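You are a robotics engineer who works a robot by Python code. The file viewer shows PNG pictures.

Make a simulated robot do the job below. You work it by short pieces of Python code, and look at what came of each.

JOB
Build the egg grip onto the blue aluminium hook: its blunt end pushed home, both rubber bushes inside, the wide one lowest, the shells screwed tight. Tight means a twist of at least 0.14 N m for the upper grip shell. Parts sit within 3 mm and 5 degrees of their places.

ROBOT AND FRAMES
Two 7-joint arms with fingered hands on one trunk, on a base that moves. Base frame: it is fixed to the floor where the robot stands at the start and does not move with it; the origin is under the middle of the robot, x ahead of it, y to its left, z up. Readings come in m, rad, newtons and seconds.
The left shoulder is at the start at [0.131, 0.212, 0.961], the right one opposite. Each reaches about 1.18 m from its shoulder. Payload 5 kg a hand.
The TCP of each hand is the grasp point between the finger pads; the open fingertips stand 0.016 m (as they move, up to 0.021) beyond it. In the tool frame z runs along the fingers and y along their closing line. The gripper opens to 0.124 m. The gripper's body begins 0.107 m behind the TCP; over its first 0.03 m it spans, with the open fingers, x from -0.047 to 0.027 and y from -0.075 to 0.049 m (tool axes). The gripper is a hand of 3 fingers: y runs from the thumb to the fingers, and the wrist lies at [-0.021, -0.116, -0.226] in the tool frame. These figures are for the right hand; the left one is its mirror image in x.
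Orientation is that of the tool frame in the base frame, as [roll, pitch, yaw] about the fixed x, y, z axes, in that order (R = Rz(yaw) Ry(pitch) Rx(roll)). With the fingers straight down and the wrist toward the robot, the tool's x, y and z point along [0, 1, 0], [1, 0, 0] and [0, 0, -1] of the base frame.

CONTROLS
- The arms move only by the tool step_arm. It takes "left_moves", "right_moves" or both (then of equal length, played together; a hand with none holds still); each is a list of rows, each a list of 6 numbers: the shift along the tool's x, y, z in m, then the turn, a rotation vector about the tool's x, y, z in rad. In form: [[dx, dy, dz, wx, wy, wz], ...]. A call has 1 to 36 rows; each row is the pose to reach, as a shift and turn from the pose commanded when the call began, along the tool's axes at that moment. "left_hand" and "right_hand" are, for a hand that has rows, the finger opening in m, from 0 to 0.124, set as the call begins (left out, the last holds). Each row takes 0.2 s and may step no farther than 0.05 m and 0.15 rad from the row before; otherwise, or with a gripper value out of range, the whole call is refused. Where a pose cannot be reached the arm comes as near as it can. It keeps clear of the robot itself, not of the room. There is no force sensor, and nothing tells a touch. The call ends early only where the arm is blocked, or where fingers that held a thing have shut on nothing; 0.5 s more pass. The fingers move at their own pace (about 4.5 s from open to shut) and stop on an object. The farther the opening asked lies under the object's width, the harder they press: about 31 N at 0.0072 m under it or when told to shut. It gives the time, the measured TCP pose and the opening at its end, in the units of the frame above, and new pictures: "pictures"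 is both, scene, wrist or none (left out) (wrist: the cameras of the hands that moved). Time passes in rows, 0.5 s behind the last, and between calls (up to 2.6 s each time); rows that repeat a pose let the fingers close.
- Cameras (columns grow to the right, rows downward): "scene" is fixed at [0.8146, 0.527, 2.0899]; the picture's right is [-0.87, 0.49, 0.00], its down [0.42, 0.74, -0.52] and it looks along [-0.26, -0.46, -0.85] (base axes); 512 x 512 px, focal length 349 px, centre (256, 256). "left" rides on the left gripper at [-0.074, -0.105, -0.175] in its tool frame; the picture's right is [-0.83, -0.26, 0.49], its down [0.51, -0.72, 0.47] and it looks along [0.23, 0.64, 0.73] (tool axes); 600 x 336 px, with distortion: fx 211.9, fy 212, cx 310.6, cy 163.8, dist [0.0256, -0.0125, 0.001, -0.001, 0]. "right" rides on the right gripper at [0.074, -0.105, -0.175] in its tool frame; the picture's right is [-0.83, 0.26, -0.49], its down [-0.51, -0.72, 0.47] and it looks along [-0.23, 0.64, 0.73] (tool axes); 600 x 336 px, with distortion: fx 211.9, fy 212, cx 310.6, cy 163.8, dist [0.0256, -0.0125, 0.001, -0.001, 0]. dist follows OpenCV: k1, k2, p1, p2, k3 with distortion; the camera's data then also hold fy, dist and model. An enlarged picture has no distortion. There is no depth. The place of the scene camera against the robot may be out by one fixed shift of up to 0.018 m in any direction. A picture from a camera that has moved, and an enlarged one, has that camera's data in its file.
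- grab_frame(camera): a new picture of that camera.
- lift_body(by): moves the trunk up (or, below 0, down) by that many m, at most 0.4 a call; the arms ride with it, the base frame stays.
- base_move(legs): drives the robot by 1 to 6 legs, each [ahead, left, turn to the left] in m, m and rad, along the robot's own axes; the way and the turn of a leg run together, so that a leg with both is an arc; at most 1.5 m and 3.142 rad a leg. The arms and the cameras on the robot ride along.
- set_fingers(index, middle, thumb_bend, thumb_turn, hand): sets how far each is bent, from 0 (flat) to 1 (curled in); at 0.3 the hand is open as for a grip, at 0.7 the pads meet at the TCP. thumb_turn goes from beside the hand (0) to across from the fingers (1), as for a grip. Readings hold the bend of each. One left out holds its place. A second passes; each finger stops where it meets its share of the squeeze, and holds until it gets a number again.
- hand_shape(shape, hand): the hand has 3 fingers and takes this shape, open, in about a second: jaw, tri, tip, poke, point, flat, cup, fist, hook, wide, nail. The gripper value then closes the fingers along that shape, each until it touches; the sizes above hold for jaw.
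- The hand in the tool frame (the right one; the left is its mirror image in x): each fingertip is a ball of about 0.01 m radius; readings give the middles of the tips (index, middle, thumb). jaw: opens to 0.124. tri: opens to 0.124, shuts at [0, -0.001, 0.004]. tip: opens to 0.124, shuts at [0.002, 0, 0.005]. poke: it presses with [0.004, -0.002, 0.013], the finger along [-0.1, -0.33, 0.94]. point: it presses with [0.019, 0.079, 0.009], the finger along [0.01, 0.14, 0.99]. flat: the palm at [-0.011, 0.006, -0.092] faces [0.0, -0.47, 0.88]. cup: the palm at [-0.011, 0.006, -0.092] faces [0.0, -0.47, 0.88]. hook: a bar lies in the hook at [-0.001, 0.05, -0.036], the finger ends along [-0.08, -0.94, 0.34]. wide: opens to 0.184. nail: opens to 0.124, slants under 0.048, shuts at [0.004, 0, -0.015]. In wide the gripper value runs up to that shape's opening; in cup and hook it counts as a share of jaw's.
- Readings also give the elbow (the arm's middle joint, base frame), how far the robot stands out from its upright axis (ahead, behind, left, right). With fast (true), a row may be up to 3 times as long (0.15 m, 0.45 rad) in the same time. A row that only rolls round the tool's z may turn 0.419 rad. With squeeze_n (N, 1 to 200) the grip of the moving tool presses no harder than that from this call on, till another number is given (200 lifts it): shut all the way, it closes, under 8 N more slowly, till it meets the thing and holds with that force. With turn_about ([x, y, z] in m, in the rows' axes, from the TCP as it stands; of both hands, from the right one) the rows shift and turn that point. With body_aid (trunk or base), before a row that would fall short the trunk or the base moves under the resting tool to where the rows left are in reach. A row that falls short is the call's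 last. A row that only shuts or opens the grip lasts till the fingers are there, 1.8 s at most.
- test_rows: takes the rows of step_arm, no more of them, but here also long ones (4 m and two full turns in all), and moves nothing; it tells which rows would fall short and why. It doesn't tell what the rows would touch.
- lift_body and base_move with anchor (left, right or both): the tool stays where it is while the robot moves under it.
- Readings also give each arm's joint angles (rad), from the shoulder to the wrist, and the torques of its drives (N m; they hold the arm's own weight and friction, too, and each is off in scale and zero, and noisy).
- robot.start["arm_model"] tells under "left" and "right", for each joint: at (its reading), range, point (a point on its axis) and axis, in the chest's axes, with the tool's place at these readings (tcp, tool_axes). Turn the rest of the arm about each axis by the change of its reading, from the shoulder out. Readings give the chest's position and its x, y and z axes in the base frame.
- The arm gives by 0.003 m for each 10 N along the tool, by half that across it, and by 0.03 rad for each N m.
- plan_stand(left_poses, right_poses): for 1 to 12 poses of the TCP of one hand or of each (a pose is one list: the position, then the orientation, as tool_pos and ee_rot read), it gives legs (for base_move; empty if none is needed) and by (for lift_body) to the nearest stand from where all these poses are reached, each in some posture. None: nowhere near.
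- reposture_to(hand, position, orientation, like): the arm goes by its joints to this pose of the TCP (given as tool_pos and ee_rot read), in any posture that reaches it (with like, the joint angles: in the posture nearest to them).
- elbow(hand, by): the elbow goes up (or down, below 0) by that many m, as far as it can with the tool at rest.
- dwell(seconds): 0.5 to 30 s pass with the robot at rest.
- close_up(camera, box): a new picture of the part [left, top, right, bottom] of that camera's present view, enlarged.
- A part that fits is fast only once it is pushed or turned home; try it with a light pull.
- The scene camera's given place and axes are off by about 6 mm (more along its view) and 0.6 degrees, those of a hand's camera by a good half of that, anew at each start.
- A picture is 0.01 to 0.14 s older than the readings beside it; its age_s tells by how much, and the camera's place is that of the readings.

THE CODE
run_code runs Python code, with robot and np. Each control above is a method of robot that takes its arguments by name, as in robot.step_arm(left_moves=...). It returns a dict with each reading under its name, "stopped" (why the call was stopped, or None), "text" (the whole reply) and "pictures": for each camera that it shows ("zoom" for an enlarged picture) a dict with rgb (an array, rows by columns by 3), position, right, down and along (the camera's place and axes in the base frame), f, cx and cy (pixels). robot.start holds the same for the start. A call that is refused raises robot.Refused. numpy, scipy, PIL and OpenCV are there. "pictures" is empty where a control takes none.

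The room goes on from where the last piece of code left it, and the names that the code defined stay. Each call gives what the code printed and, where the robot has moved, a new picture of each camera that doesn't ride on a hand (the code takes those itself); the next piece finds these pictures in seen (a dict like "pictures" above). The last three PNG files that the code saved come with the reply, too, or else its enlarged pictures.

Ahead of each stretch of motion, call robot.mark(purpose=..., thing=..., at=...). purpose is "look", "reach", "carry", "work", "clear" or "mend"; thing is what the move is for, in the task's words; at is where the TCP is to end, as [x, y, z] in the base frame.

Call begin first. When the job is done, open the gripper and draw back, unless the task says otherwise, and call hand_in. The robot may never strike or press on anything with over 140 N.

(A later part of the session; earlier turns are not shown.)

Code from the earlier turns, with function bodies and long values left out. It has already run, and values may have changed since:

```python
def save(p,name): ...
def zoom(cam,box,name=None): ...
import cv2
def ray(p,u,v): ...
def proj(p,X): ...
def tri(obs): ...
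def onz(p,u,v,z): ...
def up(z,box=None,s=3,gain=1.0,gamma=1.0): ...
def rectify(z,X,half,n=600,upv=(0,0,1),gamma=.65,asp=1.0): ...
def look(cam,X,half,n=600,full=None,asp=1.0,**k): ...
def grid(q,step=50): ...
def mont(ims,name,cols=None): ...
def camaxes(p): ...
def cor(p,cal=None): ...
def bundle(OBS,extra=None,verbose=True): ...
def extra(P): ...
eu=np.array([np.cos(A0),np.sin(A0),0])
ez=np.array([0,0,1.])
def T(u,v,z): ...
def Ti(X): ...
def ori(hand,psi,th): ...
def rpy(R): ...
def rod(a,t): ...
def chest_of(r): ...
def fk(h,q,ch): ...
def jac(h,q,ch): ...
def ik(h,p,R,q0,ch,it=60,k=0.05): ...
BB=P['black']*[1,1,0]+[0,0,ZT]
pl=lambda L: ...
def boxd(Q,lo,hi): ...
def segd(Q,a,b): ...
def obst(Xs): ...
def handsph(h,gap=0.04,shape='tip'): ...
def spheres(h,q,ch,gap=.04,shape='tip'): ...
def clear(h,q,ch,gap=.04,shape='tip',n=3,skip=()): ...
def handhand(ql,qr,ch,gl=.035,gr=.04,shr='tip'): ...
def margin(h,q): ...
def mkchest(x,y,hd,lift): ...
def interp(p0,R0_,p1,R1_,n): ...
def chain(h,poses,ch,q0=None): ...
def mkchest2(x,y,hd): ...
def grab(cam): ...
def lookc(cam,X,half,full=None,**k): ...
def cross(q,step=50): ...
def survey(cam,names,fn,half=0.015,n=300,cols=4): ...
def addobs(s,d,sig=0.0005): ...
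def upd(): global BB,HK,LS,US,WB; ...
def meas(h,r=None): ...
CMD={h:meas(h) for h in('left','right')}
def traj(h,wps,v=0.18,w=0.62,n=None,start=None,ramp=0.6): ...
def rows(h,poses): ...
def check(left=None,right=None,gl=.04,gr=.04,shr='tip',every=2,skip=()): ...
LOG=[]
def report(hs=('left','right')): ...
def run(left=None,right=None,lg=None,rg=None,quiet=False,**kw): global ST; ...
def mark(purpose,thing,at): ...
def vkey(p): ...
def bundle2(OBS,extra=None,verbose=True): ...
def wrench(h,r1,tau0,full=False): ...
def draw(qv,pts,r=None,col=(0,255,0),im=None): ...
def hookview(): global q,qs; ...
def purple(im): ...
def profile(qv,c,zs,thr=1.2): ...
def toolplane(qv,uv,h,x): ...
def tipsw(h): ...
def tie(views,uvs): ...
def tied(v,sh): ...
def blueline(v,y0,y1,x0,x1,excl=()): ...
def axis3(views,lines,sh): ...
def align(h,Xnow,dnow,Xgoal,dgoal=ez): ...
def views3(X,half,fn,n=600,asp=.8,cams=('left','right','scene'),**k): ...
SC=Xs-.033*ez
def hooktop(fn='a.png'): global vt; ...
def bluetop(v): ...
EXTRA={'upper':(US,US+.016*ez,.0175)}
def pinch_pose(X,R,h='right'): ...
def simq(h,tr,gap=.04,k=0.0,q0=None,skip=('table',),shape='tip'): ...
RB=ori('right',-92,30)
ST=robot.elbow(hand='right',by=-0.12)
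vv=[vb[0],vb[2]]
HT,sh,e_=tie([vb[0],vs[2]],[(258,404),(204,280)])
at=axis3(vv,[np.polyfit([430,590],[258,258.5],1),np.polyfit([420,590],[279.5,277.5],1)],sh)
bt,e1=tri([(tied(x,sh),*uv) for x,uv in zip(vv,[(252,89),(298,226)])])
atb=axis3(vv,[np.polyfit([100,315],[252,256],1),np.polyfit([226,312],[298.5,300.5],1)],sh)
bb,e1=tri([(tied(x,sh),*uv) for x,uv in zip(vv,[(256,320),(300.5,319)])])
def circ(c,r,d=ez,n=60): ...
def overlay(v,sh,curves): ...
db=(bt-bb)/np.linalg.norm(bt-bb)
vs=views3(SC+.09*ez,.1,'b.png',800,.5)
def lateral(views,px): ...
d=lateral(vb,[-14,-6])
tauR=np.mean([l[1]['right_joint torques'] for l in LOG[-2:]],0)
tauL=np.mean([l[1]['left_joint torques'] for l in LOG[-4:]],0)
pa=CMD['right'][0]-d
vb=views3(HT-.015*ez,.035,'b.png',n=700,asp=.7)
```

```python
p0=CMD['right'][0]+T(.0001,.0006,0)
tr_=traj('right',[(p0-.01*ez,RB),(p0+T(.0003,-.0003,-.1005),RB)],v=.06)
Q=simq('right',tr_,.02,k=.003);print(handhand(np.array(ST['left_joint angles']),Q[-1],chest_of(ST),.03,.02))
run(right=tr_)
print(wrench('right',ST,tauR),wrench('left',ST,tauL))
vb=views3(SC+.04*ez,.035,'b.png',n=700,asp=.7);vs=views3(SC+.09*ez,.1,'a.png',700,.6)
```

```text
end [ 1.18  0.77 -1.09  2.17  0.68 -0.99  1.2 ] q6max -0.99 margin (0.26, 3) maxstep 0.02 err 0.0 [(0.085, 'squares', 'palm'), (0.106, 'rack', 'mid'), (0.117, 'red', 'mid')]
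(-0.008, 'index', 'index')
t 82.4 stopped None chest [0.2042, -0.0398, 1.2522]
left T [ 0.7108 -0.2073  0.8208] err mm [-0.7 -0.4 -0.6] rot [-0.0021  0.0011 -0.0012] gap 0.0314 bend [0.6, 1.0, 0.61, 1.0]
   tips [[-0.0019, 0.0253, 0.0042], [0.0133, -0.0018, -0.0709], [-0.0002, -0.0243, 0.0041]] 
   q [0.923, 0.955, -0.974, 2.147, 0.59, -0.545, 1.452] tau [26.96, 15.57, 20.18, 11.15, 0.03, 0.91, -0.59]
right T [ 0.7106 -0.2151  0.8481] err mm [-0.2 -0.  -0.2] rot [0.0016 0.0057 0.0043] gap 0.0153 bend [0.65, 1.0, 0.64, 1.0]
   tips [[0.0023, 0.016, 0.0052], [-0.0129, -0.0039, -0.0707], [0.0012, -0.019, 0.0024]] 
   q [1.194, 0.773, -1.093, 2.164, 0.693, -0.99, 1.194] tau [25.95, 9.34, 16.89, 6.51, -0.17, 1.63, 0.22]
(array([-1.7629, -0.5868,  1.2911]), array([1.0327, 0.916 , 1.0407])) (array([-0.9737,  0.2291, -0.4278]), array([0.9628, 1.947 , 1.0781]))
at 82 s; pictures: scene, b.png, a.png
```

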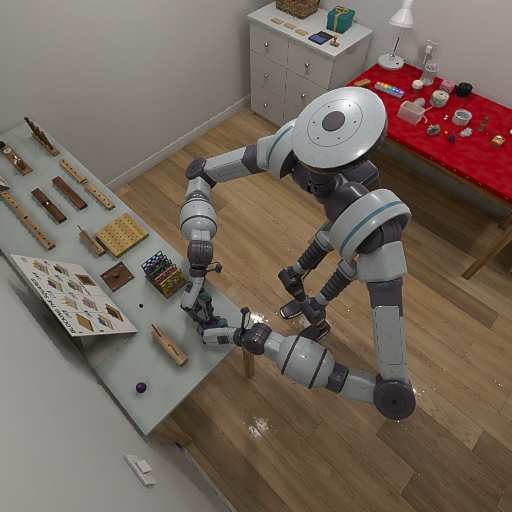

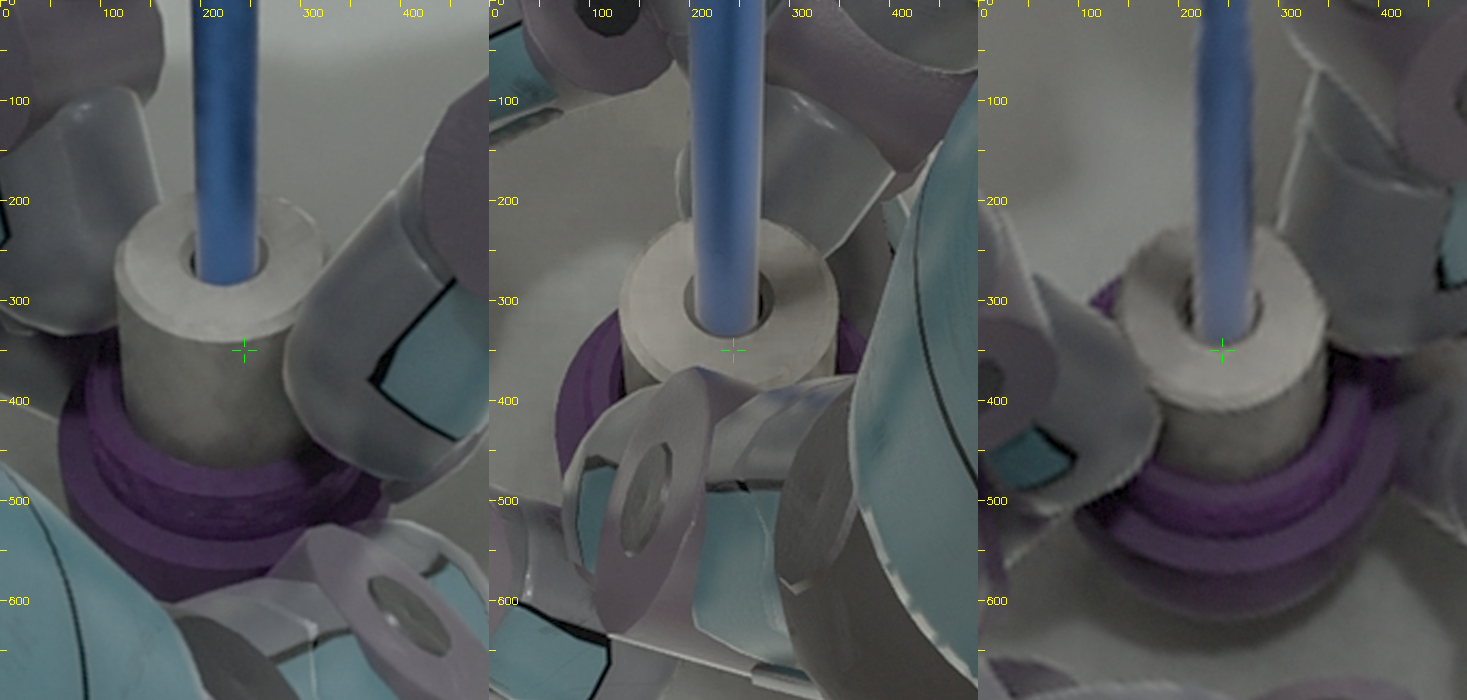

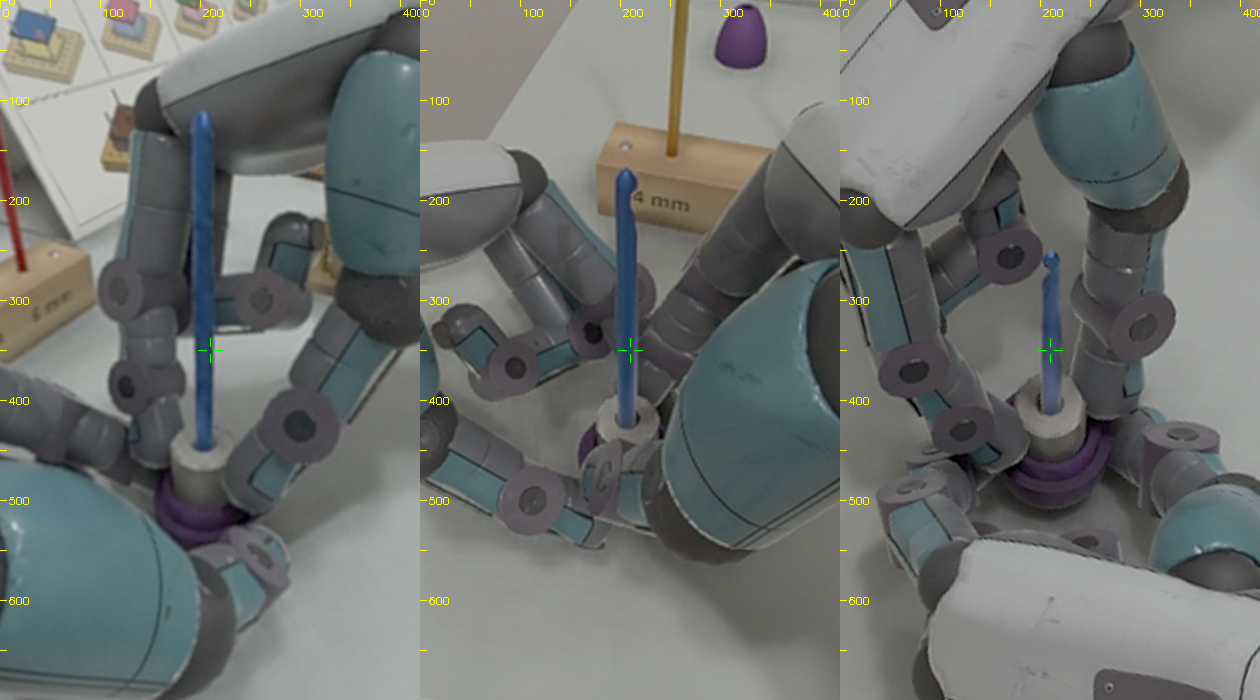

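```python
p0=CMD['right'][0]
mark('clear','wide rubber bush',p0+.008*ez)
run(right=[(p0,RB),(p0+.003*ez,RB),(p0+.008*ez,RB)],rg=0.027)
vb=views3(SC+.04*ez,.035,'b.png',n=700,asp=.7)
```

```text
t 84.5 stopped None chest [0.2042, -0.0398, 1.2522]
left T [ 0.7107 -0.2074  0.8209] err mm [-0.8 -0.5 -0.5] rot [-0.0021  0.0011 -0.0012] gap 0.0314 bend [0.6, 1.0, 0.61, 1.0]
   tips [[-0.0019, 0.0253, 0.0042], [0.0133, -0.0018, -0.0709], [-0.0002, -0.0243, 0.0041]] 
   q [0.923, 0.955, -0.974, 2.147, 0.59, -0.545, 1.452] tau [25.93, 15.5, 21.22, 10.61, -0.15, 0.99, -0.48]
right T [ 0.7105 -0.2151  0.8565] err mm [-0.3 -0.1  0.2] rot [0.0006 0.0057 0.0023] gap 0.0278 bend [0.59, 0.98, 0.61, 1.0]
   tips [[0.0011, 0.025, 0.0061], [-0.0135, -0.0034, -0.066], [0.0012, -0.0245, 0.003]] 
   q [1.203, 0.773, -1.087, 2.173, 0.702, -1.004, 1.197] tau [25.87, 9.07, 16.41, 7.01, -0.02, 1.44, 0.21]
at 85 s; pictures: scene, b.png
```

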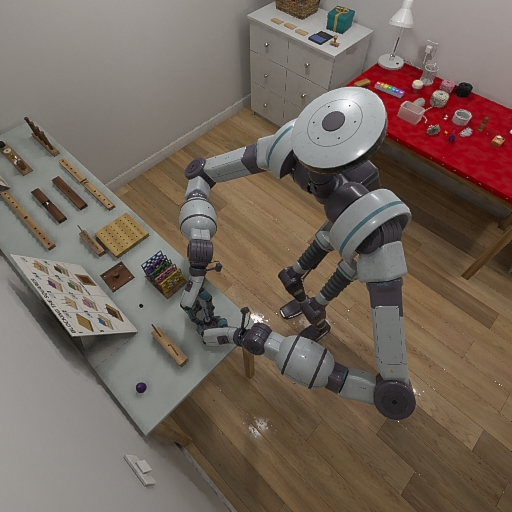

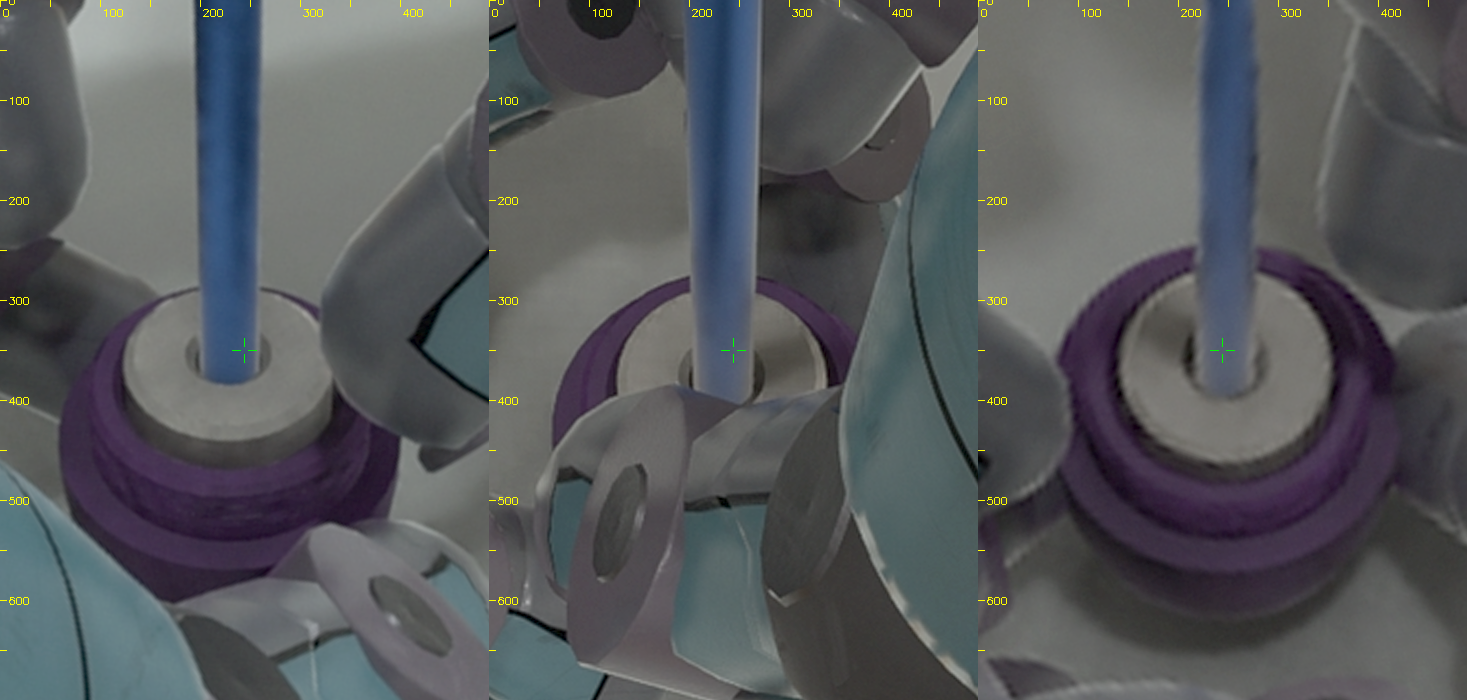

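```python
RB2=ori('right',-92,38)
gb=pinch_pose(BB+.0115*ez,RB2)+T(-.0008,-.0015,-.0012)
mark('reach','narrow rubber bush',gb)
p0=CMD['right'][0]
tr_=traj('right',[(p0+T(.001,-.035,.02),RB),(T(.76,-.32,.92),ori('right',-92,34)),(T(.835,-.41,.90),RB2),(gb+.028*ez,RB2)],v=.16)
EXTRA['hook']=(SC,SC+.151*ez,.003)
Q=simq('right',tr_+[(gb,RB2)],.028,k=.003)
cl=min(clear('right',q_,chest_of(ST),.028,n=1,skip=('table','hook'))[0] for q_ in Q);print(cl)
if cl[0]>.012:
    run(right=tr_,rg=0.024)
    v=[lookc(c,BB+.02*ez,.04,n=500,asp=1.1) for c in('left','right','scene')];mont([grid(x) for x in v],'b.png')
```

```text
end [ 1.26  0.85 -0.98  1.55  1.54 -0.72  0.32] q6max -0.72 margin (0.33, 3) maxstep 0.1 err 0.0 [(-0.005, 'squares', 'cuff'), (0.011, 'hook', 'thumb'), (0.034, 'easel', 'mid')]
(-0.005, 'squares', 'cuff')
at 85 s; pictures: none, as the robot has not moved
```

```python
print([clear('right',q_,chest_of(ST),.028,n=1,skip=('table','hook'))[0] for q_ in Q])
for psi,th in[(-92,32),(-86,34),(-82,34)]:
    RB2=ori('right',psi,th);gb=pinch_pose(BB+.0115*ez,RB2)+T(-.0008,-.0015,-.0012)
    tr_=traj('right',[(p0+T(.001,-.035,.025),RB),(T(.775,-.335,.945),RB2),(T(.84,-.425,.915),RB2),(gb+.028*ez,RB2)],v=.16)
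    Q=simq('right',tr_+[(gb,RB2)],.028,k=.003,skip=('table','hook'))
```

```text
[(0.088, 'squares', 'cuff'), (0.082, 'squares', 'cuff'), (0.075, 'squares', 'palm'), (0.071, 'squares', 'palm'), (0.067, 'squares', 'mid'), (0.055, 'squares', 'mid'), (0.041, 'squares', 'mid'), (0.033, 'squares', 'thumb'), (0.024, 'squares', 'thumb'), (0.03, 'squares', 'thumb'), (0.029, 'squares', 'thumb'), (0.026, 'squares', 'thumb'), (0.019, 'squares', 'cuff'), (0.016, 'squares', 'cuff'), (-0.005, 'squares', 'cuff')]
end [ 1.29  0.85 -1.    1.59  1.38 -0.75  0.43] q6max -0.75 margin (0.33, 3) maxstep 0.08 err 0.0 [(-0.001, 'squares', 'cuff'), (0.036, 'easel', 'index'), (0.074, 'red', 'index')]
end [ 1.3   0.83 -0.99  1.51  1.56 -0.79  0.2 ] q6max -0.79 margin (0.33, 3) maxstep 0.14 err 0.0 [(0.006, 'squares', 'cuff'), (0.032, 'easel', 'mid'), (0.073, 'red', 'index')]
end [ 1.31  0.81 -0.98  1.47  1.63 -0.84  0.09] q6max -0.84 margin (0.33, 3) maxstep 0.17 err 0.0 [(0.013, 'squares', 'cuff'), (0.03, 'easel', 'mid'), (0.072, 'red', 'index')]
at 85 s; pictures: none, as the robot has not moved
```

```python
RB2=ori('right',-82,32);gb=pinch_pose(BB+.0115*ez,RB2)+T(-.0008,-.0015,-.0012)
tr_=traj('right',[(p0+T(.001,-.035,.025),RB),(T(.775,-.335,.945),ori('right',-86,32)),(T(.84,-.425,.915),RB2),(gb+.022*ez,RB2)],v=.16)
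Q=simq('right',tr_+[(gb,RB2)],.028,k=.003,skip=('table',))
run(right=tr_)
v=[lookc(c,BB+.02*ez,.04,n=600,asp=.95) for c in('left','right','scene')];mont([grid(x) for x in v],'b.png')
```

```text
end [ 1.32  0.81 -0.99  1.49  1.59 -0.84  0.12] q6max -0.84 margin (0.33, 3) maxstep 0.12 err 0.0 [(0.011, 'hook', 'thumb'), (0.013, 'squares', 'cuff'), (0.031, 'easel', 'mid')]
t 87.9 stopped None chest [0.2042, -0.0398, 1.2521]
left T [ 0.7107 -0.2073  0.8209] err mm [-0.8 -0.4 -0.5] rot [-0.0021  0.0011 -0.0012] gap 0.0314 bend [0.6, 1.0, 0.61, 1.0]
   tips [[-0.0019, 0.0253, 0.0042], [0.0133, -0.0018, -0.0709], [-0.0001, -0.0243, 0.0026]] 
   q [0.923, 0.955, -0.974, 2.147, 0.59, -0.546, 1.452] tau [25.69, 14.81, 21.1, 9.84, 0.05, 0.95, -0.38]
right T [ 0.8478 -0.4582  0.8365] err mm [-0.1  0.2 -1.2] rot [ 0.0008 -0.0021  0.0001] gap 0.0277 bend [0.6, 0.93, 0.61, 1.0]
   tips [[0.0007, 0.0242, 0.0045], [-0.0135, -0.0036, -0.0572], [-0.0004, -0.0237, 0.0033]] 
   q [1.328, 0.82, -0.969, 1.511, 1.576, -0.869, 0.141] tau [33.31, 14.31, 19.16, 5.81, 0.91, 1.44, 0.36]
at 88 s; pictures: scene, b.png
```

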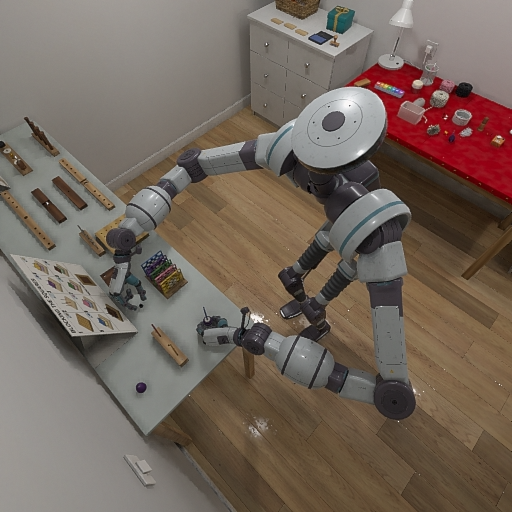

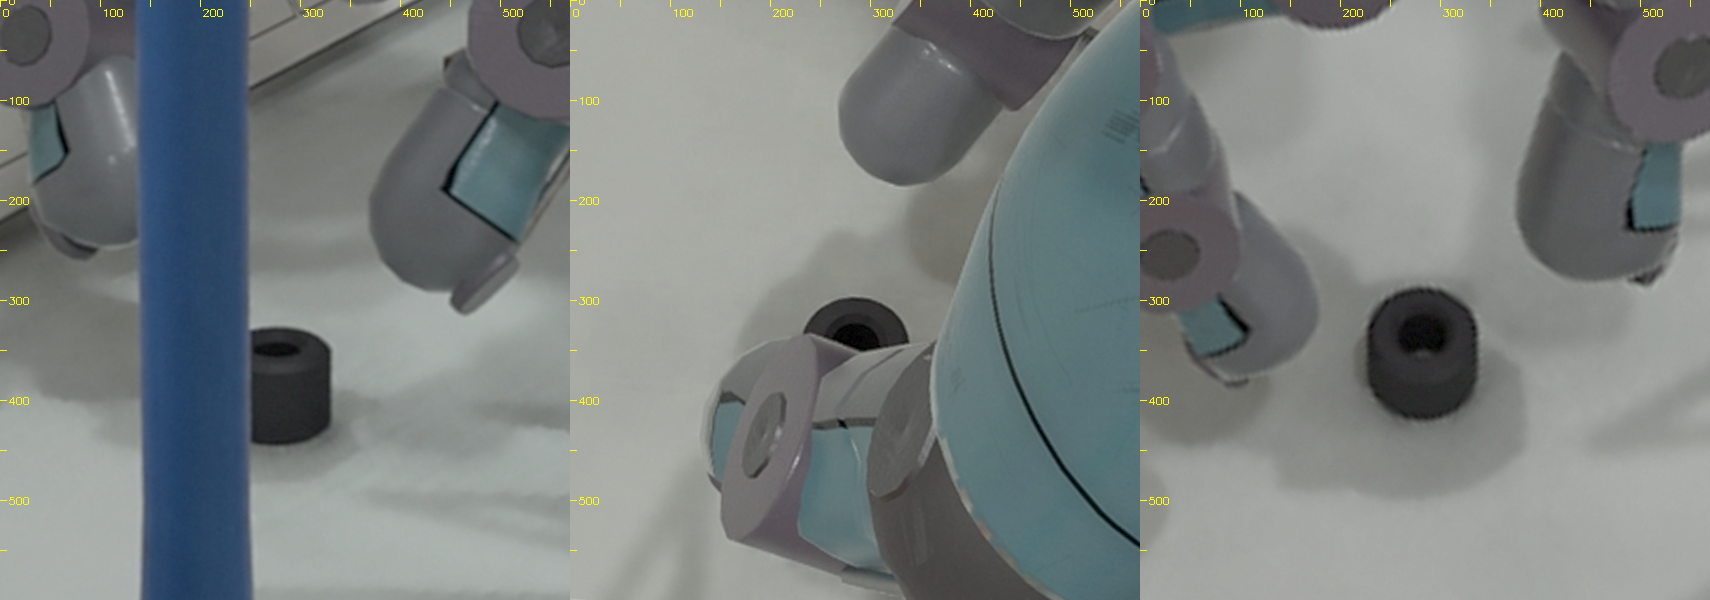

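```python
vv=[v[0],v[2]]
Xw,sh2,e_=tie(vv,[(276,344),(283,331)]);print(Ti(Xw),e_)
ti,e1=tri([(tied(x,sh2),*uv) for x,uv in zip(vv,[(100,179),(111,310)])]);tt,e2=tri([(tied(x,sh2),*uv) for x,uv in zip(vv,[(450,211),(456,204)])])
print(Ti(ti-Xw),e1,Ti(tt-Xw),e2)
mid=(ti+tt)/2-RB2[:,1]*.0007
dl=Xw-.0003*ez-mid;print(Ti(dl))
gb=CMD['right'][0]+dl;tauR=ST['right_joint torques']
run(right=traj('right',[(gb+.008*ez,RB2),(gb,RB2)],n=4),rg=.022)
print(wrench('right',ST,tauR))
v=[lookc(c,BB+.012*ez,.035,n=500,asp=1.1) for c in('left','right','scene')];mont([grid(x) for x in v],'b.png')
```

```text
[ 0.8484 -0.4535  0.8161] [0.0001 0.0001]
[0.0235 0.006  0.0212] [0. 0.] [-0.0237 -0.004   0.022 ] [0.0001 0.0001]
[ 0.0008 -0.0009 -0.0219]
t 89.2 stopped None chest [0.2039, -0.0398, 1.2522]
left T [ 0.7106 -0.2073  0.8209] err mm [-0.9 -0.5 -0.5] rot [-0.0021  0.0011 -0.0012] gap 0.0314 bend [0.6, 1.0, 0.61, 1.0]
   tips [[-0.0019, 0.0253, 0.0042], [0.0133, -0.0018, -0.0709], [-0.0001, -0.0243, 0.0026]] 
   q [0.923, 0.955, -0.974, 2.147, 0.588, -0.545, 1.452] tau [25.78, 14.64, 19.84, 9.63, -0.16, 0.98, -0.49]
right T [ 0.8483 -0.4608  0.8167] err mm [-0.3 -1.4  0.9] rot [0.0004 0.0004 0.0007] gap 0.0218 bend [0.62, 0.93, 0.63, 1.0]
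   tips [[0.0017, 0.0216, 0.0053], [-0.0125, -0.0043, -0.0557], [0.0014, -0.0208, 0.0039]] 
   q [1.318, 0.812, -0.986, 1.485, 1.587, -0.846, 0.112] tau [31.33, 12.91, 17.54, 6.27, 0.61, 0.99, 0.2]
(array([-0.2976,  1.0547, -2.8953]), array([0.7904, 0.6997, 0.8014]))
at 89 s; pictures: scene, b.png
```

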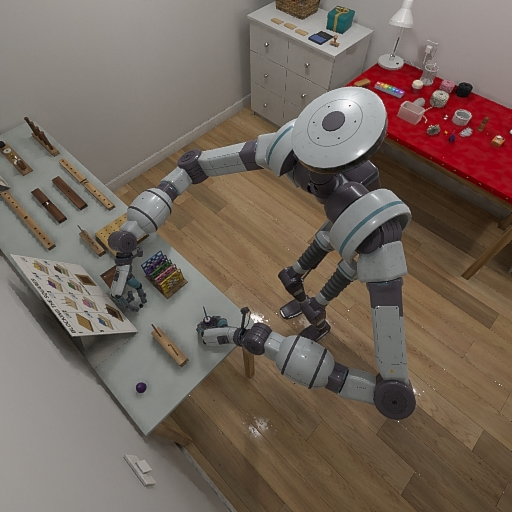

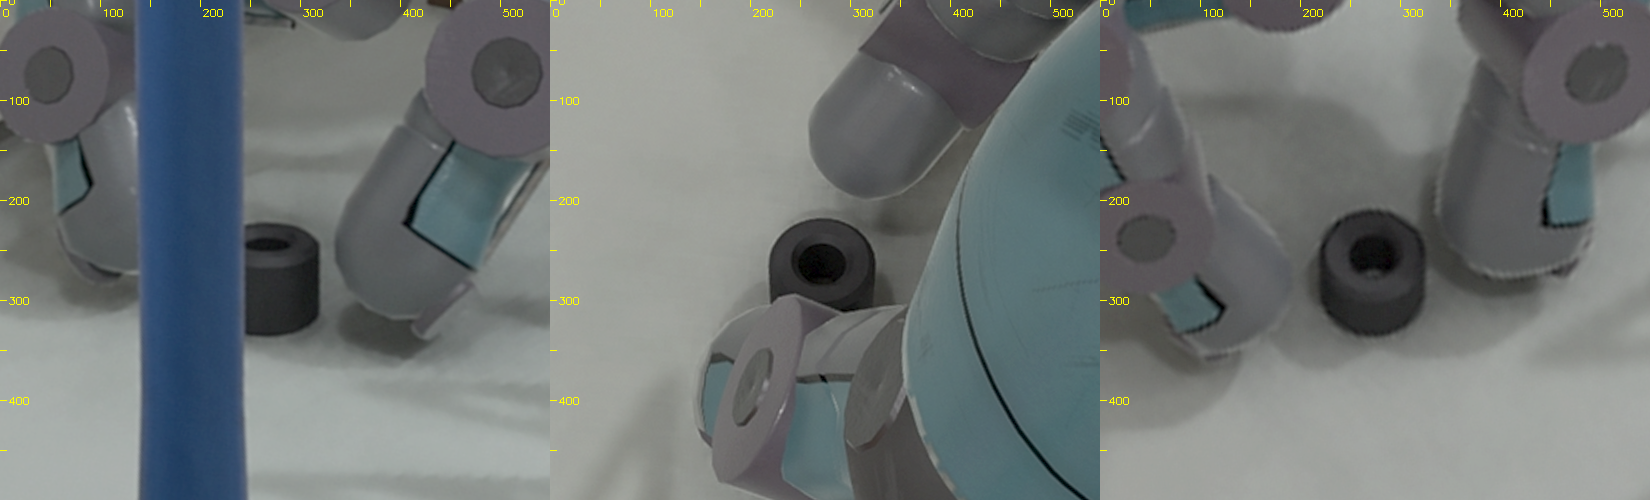

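```python
gb=gb+T(-.0002,.001,.0002)
run(right=[(gb,RB2)]*4,rg=0.0,squeeze_n=5)
v=[lookc(c,BB+.012*ez,.035,n=400,asp=1.1) for c in('left','right','scene')];mont([grid(x) for x in v],'a.png')
if 0.008<ST['right_finger_gap']<0.016:
    mark('carry','narrow rubber bush',pinch_pose(SC+.049*ez,RB2))
    run(right=[(gb+z*ez,RB2) for z in(.003,.01,.018,.025)])
    v=[lookc(c,BB+.036*ez,.035,n=400,asp=1.1) for c in('left','right','scene')];mont([grid(x) for x in v],'b.png')
```

```text
t 90.5 stopped None chest [0.2039, -0.0398, 1.2522]
left T [ 0.7105 -0.2073  0.821 ] err mm [-1.  -0.4 -0.4] rot [-0.0021  0.0011 -0.0012] gap 0.0314 bend [0.6, 1.0, 0.61, 1.0]
   tips [[-0.0019, 0.0253, 0.0042], [0.0133, -0.0018, -0.0709], [-0.0001, -0.0243, 0.0026]] 
   q [0.923, 0.955, -0.974, 2.147, 0.59, -0.545, 1.452] tau [26.13, 16.08, 20.18, 10.94, 0.03, 1.0, -0.56]
right T [ 0.8485 -0.4584  0.8168] err mm [0.1 0.  0.8] rot [ 0.0008 -0.0021  0.0001] gap 0.0087 bend [0.66, 0.95, 0.68, 1.0]
   tips [[0.0024, 0.0143, 0.0046], [-0.0133, -0.0055, -0.0615], [0.0009, -0.0146, 0.004]] 
   q [1.318, 0.812, -0.986, 1.489, 1.585, -0.845, 0.115] tau [31.55, 13.7, 18.2, 5.52, 0.59, 1.14, 0.16]
STOPPED clock: 92.0
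left_tool_pos: [0.7403, -0.0028, 0.8209]
left_ee_rot: [-3.141, 0.875, 1.536]
left_finger_gap: 0.0314
left_shape: tip
left_bend: [0.6, 1.0, 0.61, 1.0]
left_fingertips: [[-0.0019, 0.0253, 0.0042], [0.0133, -0.0018, -0.0709], [-0.0001, -0.0243, 0.0026]]
left_joint angles: [0.923, 0.955, -0.974, 2.147, 0.59, -0.545, 1.452]
left_joint torques: [25.64, 15.54, 20.95, 10.96, -0.17, 1.04, -0.44]
left_elbow: [0.3717, 0.5481, 0.9805]
right_tool_pos: [0.9415, -0.2061, 0.8396]
right_ee_rot: [3.139, -0.559, 1.992]
right_finger_gap: 0.0
right_shape: tip
right_bend: [0.67, 0.93, 0.7, 1.0]
right_fingertips: [[0.0042, 0.0089, 0.0061], [-0.0129, -0.004, -0.0575], [0.0001, -0.0093, 0.0035]]
right_joint angles: [1.335, 0.824, -0.976, 1.517, 1.578, -0.867, 0.148]
right_joint torques: [32.81, 13.2, 20.15, 5.78, 0.91, 1.31, 0.11]
right_elbow: [0.4982, -0.5825, 1.0316]
right joints allow a turn about the tool's z of: [3.316, -1.92]
trunk travel left (down, up): [-0.436, 0.127]
robot x, y, heading: [0.1477, -0.041, -0.003]
stands out: [0.872, 0.26, 0.676, 0.637]
chest position: [0.2042, -0.0399, 1.2522]
chest axes: [[0.8913, 0.0, -0.4534], [0.0, 1.0, 0.0001], [0.4534, 0.0, 0.8913]]
stopped in row 4 (right hand): the held thing left the tool; the commanded pose is now the measured one
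t 92.0 stopped stopped in row 4 (right hand): the held thing left the tool; the commanded pose is now the measured one chest [0.2042, -0.0399, 1.2522]
left T [ 0.7107 -0.2074  0.8209] err mm [-0.8 -0.5 -0.5] rot [-0.0021  0.0011 -0.0012] gap 0.0314 bend [0.6, 1.0, 0.61, 1.0]
   tips [[-0.0019, 0.0253, 0.0042], [0.0133, -0.0018, -0.0709], [-0.0001, -0.0243, 0.0026]] 
   q [0.923, 0.955, -0.974, 2.147, 0.59, -0.545, 1.452] tau [25.64, 15.54, 20.95, 10.96, -0.17, 1.04, -0.44]
right T [ 0.8478 -0.4584  0.8396] err mm [-0.6  0.  -1.4] rot [ 0.0008 -0.0021  0.0001] gap 0.0 bend [0.67, 0.93, 0.7, 1.0]
   tips [[0.0042, 0.0089, 0.0061], [-0.0129, -0.004, -0.0575], [0.0001, -0.0093, 0.0035]] 
   q [1.335, 0.824, -0.976, 1.517, 1.578, -0.867, 0.148] tau [32.81, 13.2, 20.15, 5.78, 0.91, 1.31, 0.11]
at 92 s; pictures: scene, a.png, b.png
```

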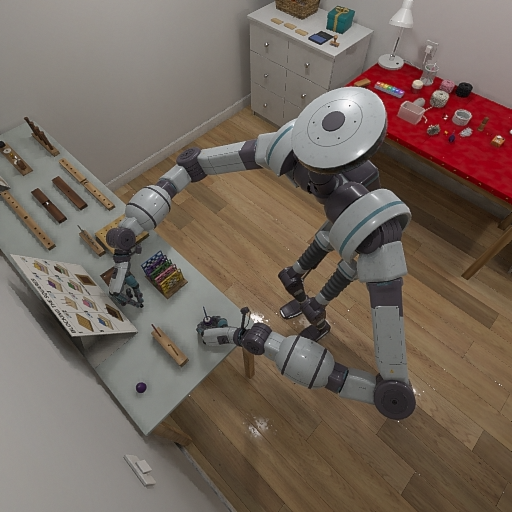

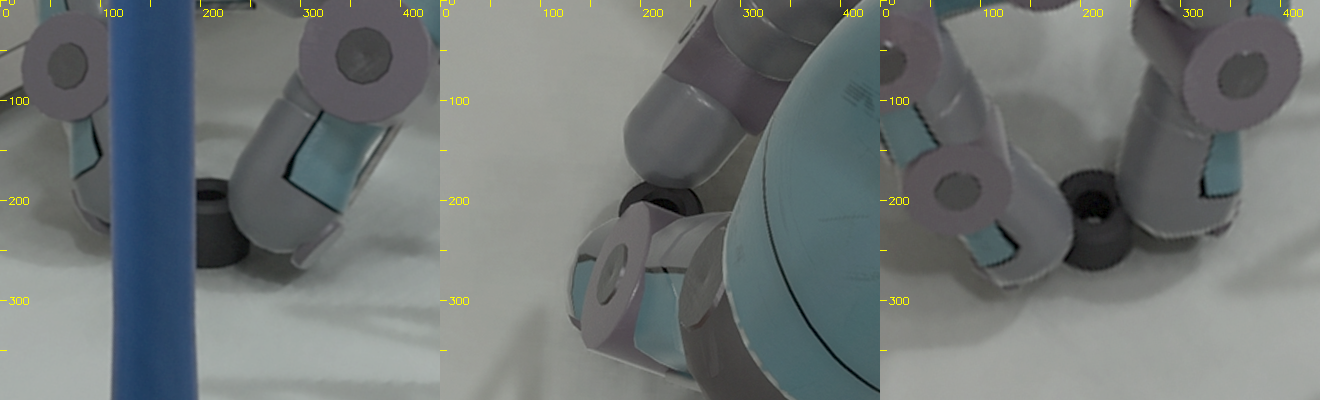

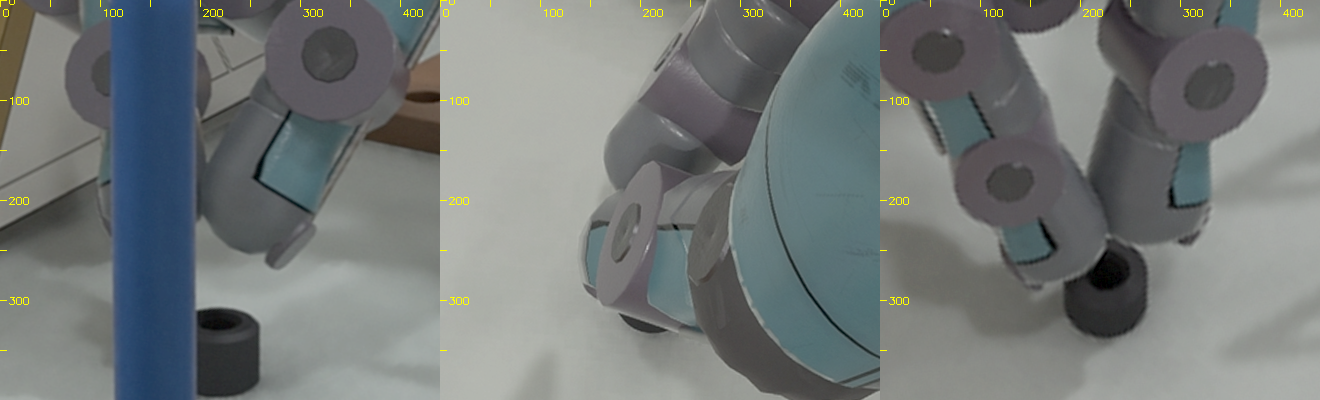

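```python
CMD['right']=meas('right')
vv=[v[0],v[2]]
Xw2,e_=tri([(tied(x,sh2),*uv) for x,uv in zip(vv,[(218,320),(226,271)])]);print(Ti(Xw2-Xw),e_)
BB2=BB+(Xw2-Xw)*[1,1,0]
RB3=ori('right',-84,56);gb=pinch_pose(BB2+.0105*ez,RB3)+T(0,-.0015,-.0012)
mark('mend','narrow rubber bush',gb)
EXTRA['knob2']=(T(.838,-.631,.8),T(.838,-.631,.828),.016)
tr_=traj('right',[(gb+.018*ez,RB3)],n=6)
Q=simq('right',tr_+[(gb,RB3)],.024,k=.003)
cl=clear('right',Q[-2],chest_of(ST),.024,n=1,skip=('table',));print(cl)
if cl[0][0]>.012:
    run(right=tr_,rg=.022)
    v=[lookc(c,BB2+.018*ez,.04,n=600,asp=.95) for c in('left','right','scene')];mont([grid(x) for x in v],'b.png')
    v2=[lookc(c,T(.83,-.6,.86),.13,n=600,asp=1.2) for c in('left','scene')];mont([grid(x) for x in v2],'a.png')
```

```text
[-0.0012  0.0006  0.0001] [0. 0.]
end [ 1.18  0.73 -0.8   1.28  2.   -0.93 -0.11] q6max -0.86 margin (0.86, 4) maxstep 0.12 err 0.0 [(0.011, 'knob', 'palm'), (0.013, 'knob2', 'palm'), (0.022, 'squares', 'cuff')]
[(0.026, 'knob', 'palm')]
t 93.7 stopped None chest [0.2042, -0.0398, 1.2522]
left T [ 0.7106 -0.2072  0.8211] err mm [-0.9 -0.4 -0.3] rot [-0.0021  0.0011 -0.0012] gap 0.0319 bend [0.6, 1.0, 0.61, 1.0]
   tips [[-0.0019, 0.0253, 0.0042], [0.0133, -0.0018, -0.0709], [-0.0001, -0.0243, 0.0026]] 
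   q [0.923, 0.956, -0.972, 2.149, 0.59, -0.546, 1.452] tau [26.92, 14.17, 22.17, 11.04, -0.15, 1.3, -0.58]
right T [ 0.8466 -0.4591  0.8323] err mm [-0.9  0.   0.8] rot [ 0.0021 -0.004   0.0051] gap 0.0204 bend [0.62, 0.93, 0.63, 1.0]
   tips [[0.002, 0.0199, 0.0043], [-0.0119, -0.0056, -0.0564], [-0.0001, -0.0223, 0.0046]] 
   q [1.187, 0.74, -0.789, 1.316, 1.993, -0.939, -0.079] tau [32.98, 15.87, 17.42, 7.58, 1.26, 0.74, 0.21]
at 94 s; pictures: scene, b.png, a.png
```

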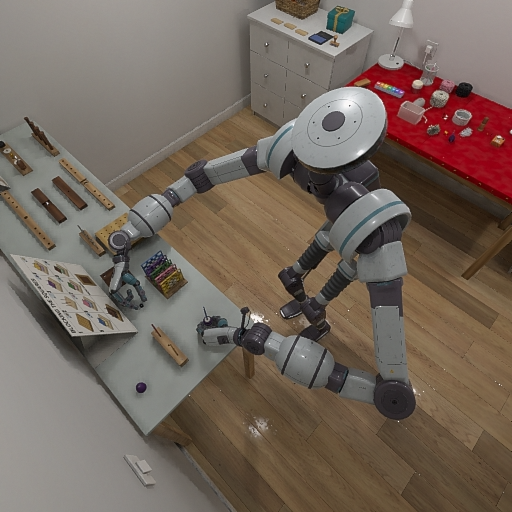

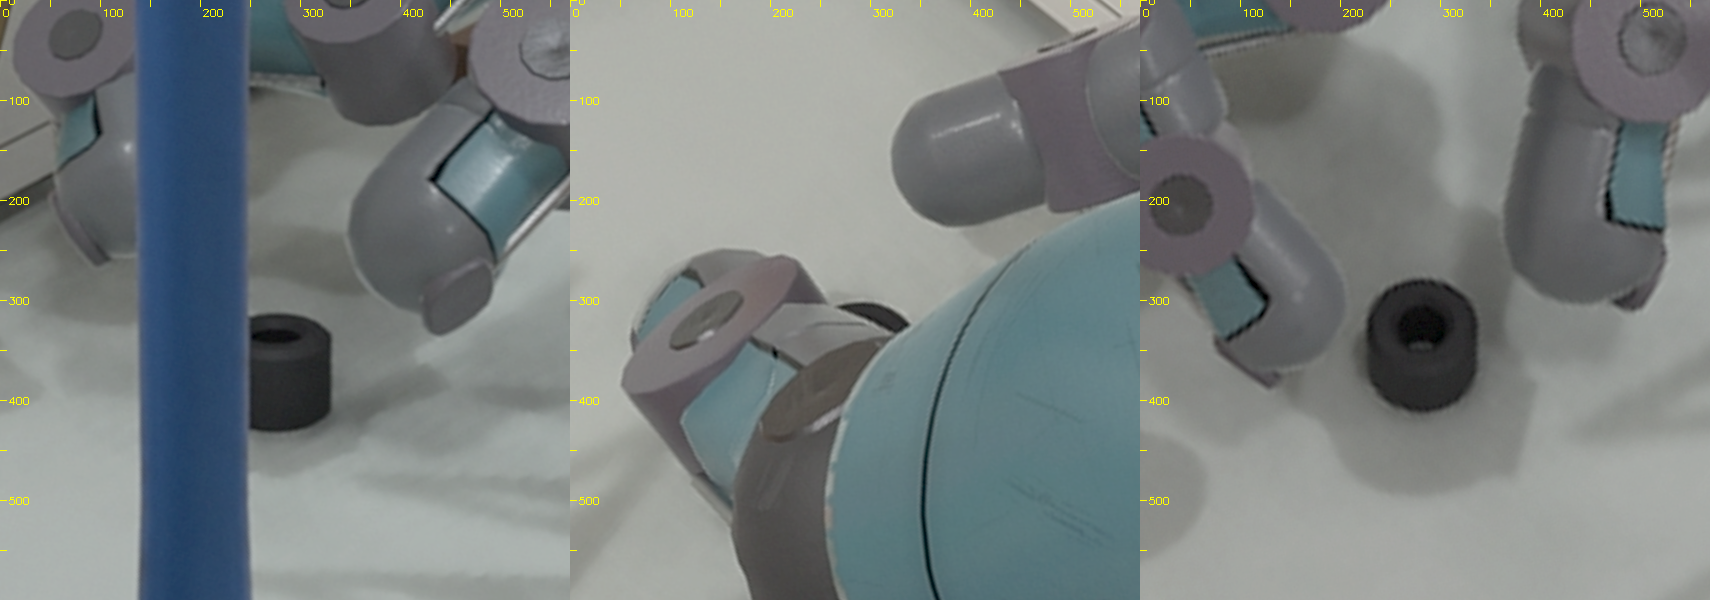

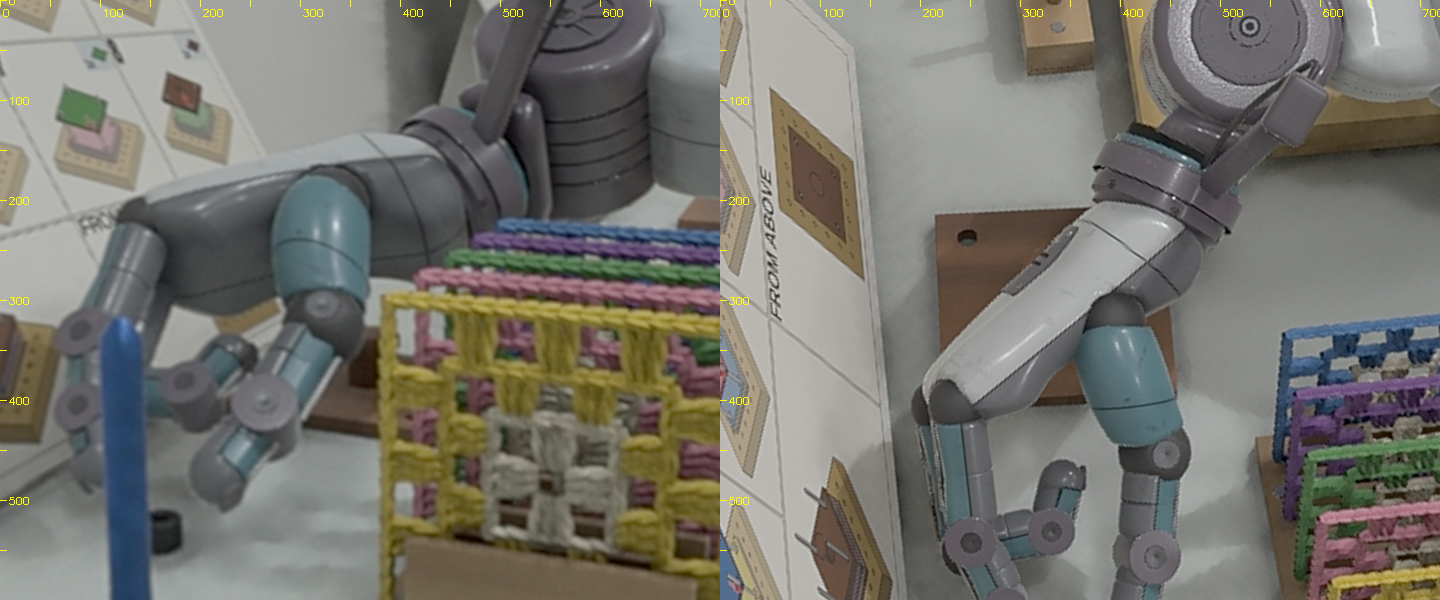

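```python
vv=[v[0],v[2]]
Xw,sh2,e_=tie(vv,[(276,331),(282,323)]);print(Ti(Xw),e_)
ti,e1=tri([(tied(x,sh2),*uv) for x,uv in zip(vv,[(122,193),(137,305)])]);tt,e2=tri([(tied(x,sh2),*uv) for x,uv in zip(vv,[(430,229),(443,226)])])
print(Ti(ti-Xw),e1,Ti(tt-Xw),e2)
mid=(ti+tt)/2+RB3[:,1]*.0005
dl=Xw-.003*ez-mid+T(0,.0006,0);print(Ti(dl))
gb=CMD['right'][0]+dl;tauR=ST['right_joint torques']
run(right=traj('right',[(gb+.008*ez,RB3),(gb,RB3)],n=4))
print(wrench('right',ST,tauR))
v=[lookc(c,BB2+.012*ez,.03,n=600,asp=.95) for c in('left','right','scene')];mont([grid(x) for x in v],'b.png')
```

```text
[ 0.8472 -0.4531  0.8159] [0.0001 0.0001]
[0.0201 0.0053 0.0179] [0.0004 0.0004] [-0.0218 -0.0019  0.0181] [0.0001 0.0001]
[ 0.0004 -0.0012 -0.021 ]
t 95.0 stopped None chest [0.2037, -0.0407, 1.2516]
left T [ 0.7102 -0.2072  0.8209] err mm [-1.3 -0.4 -0.5] rot [-0.0021  0.0011 -0.0012] gap 0.0322 bend [0.6, 1.0, 0.61, 1.0]
   tips [[-0.0019, 0.0253, 0.0042], [0.0133, -0.0018, -0.0709], [-0.0007, -0.0238, 0.0032]] 
   q [0.922, 0.955, -0.974, 2.147, 0.588, -0.545, 1.452] tau [27.95, 14.6, 23.25, 11.9, 0.02, 1.48, -0.31]
right T [ 0.848  -0.462   0.8133] err mm [ 0.2 -1.7  2.7] rot [ 0.0019 -0.0024  0.0045] gap 0.021 bend [0.62, 0.93, 0.63, 1.0]
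   tips [[0.002, 0.0199, 0.0043], [-0.0119, -0.0056, -0.0564], [0.0009, -0.0228, 0.0045]] 
   q [1.183, 0.724, -0.801, 1.272, 2.011, -0.939, -0.124] tau [30.34, 14.99, 13.64, 5.78, 0.37, 0.38, -0.02]
(array([-0.0903,  1.2601, -5.2701]), array([0.7203, 0.8172, 0.6064]))
at 95 s; pictures: scene, b.png
```

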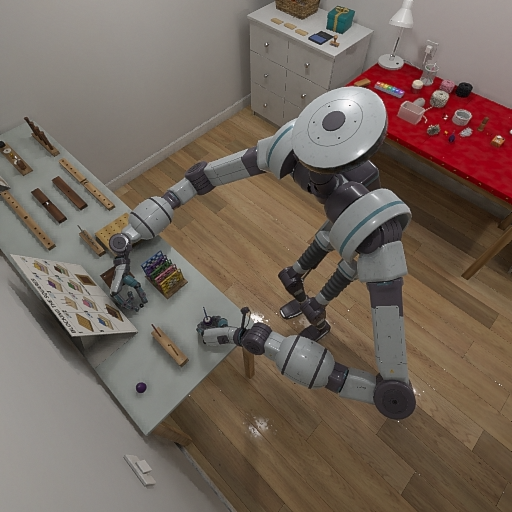

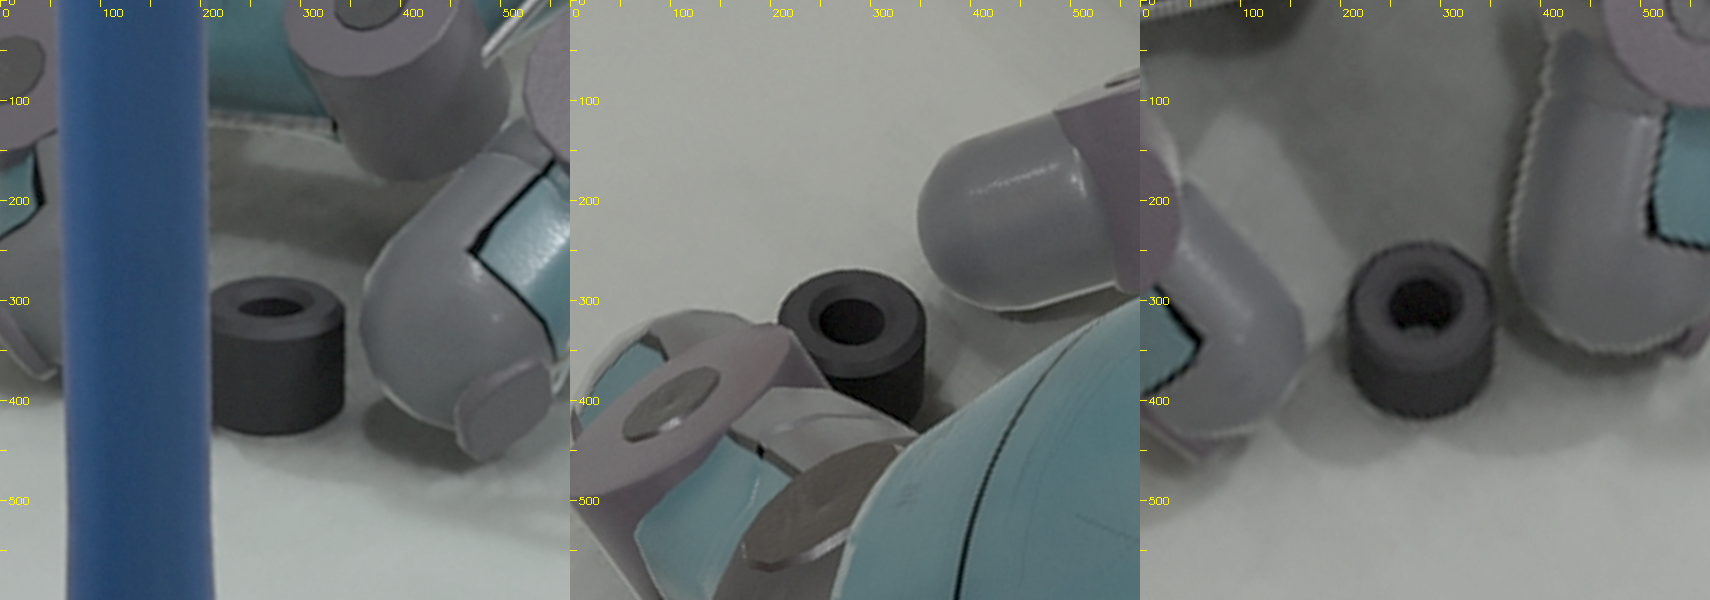

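```python
vv=[v[0],v[2]]
Xw,sh2,e_=tie(v,[(271,301),(282,315),(281,301)])
tt,e2=tri([(tied(x,sh2),*uv) for x,uv in zip(vv,[(467,323),(472,250)])]);ti,e1=tri([(tied(x,sh2),*uv) for x,uv in zip(v[1:],[(438,220),(74,345)])])
print(Ti(ti-Xw),e1,Ti(tt-Xw),e2)
gb=gb+T(-.0002,.0024,.0003)
run(right=[(gb,RB3)]*6,rg=0.0,squeeze_n=6)
print(wrench('right',ST,tauR))
v=[lookc(c,BB2+.012*ez,.03,n=600,asp=.95) for c in('left','right','scene')];mont([grid(x) for x in v],'b.png')
```

```text
[ 0.0214  0.002  -0.0005] [0.0003 0.0003] [-0.02   -0.0035  0.0003] [0.0003 0.0003]
t 96.7 stopped None chest [0.2039, -0.0407, 1.2515]
left T [ 0.7103 -0.2073  0.8211] err mm [-1.2 -0.4 -0.3] rot [-0.0021  0.0011 -0.0012] gap 0.0322 bend [0.6, 1.0, 0.61, 1.0]
   tips [[-0.0019, 0.0253, 0.0042], [0.0133, -0.0018, -0.0709], [-0.0007, -0.0238, 0.0032]] 
   q [0.922, 0.955, -0.974, 2.147, 0.588, -0.545, 1.452] tau [27.32, 14.94, 22.42, 11.43, -0.19, 1.18, -0.36]
right T [ 0.8479 -0.4588  0.8133] err mm [ 0.3 -1.   2.4] rot [ 0.0019 -0.0024  0.0045] gap 0.0093 bend [0.67, 0.98, 0.67, 1.0]
   tips [[0.0036, 0.0126, 0.0053], [-0.0121, -0.0054, -0.0657], [0.0032, -0.0172, 0.0041]] 
   q [1.182, 0.724, -0.801, 1.279, 2.007, -0.934, -0.117] tau [30.29, 13.95, 15.2, 6.35, 0.69, 0.49, -0.15]
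(array([ 0.2582,  1.4883, -3.9744]), array([0.7227, 0.8189, 0.6071]))
at 97 s; pictures: scene, b.png
```

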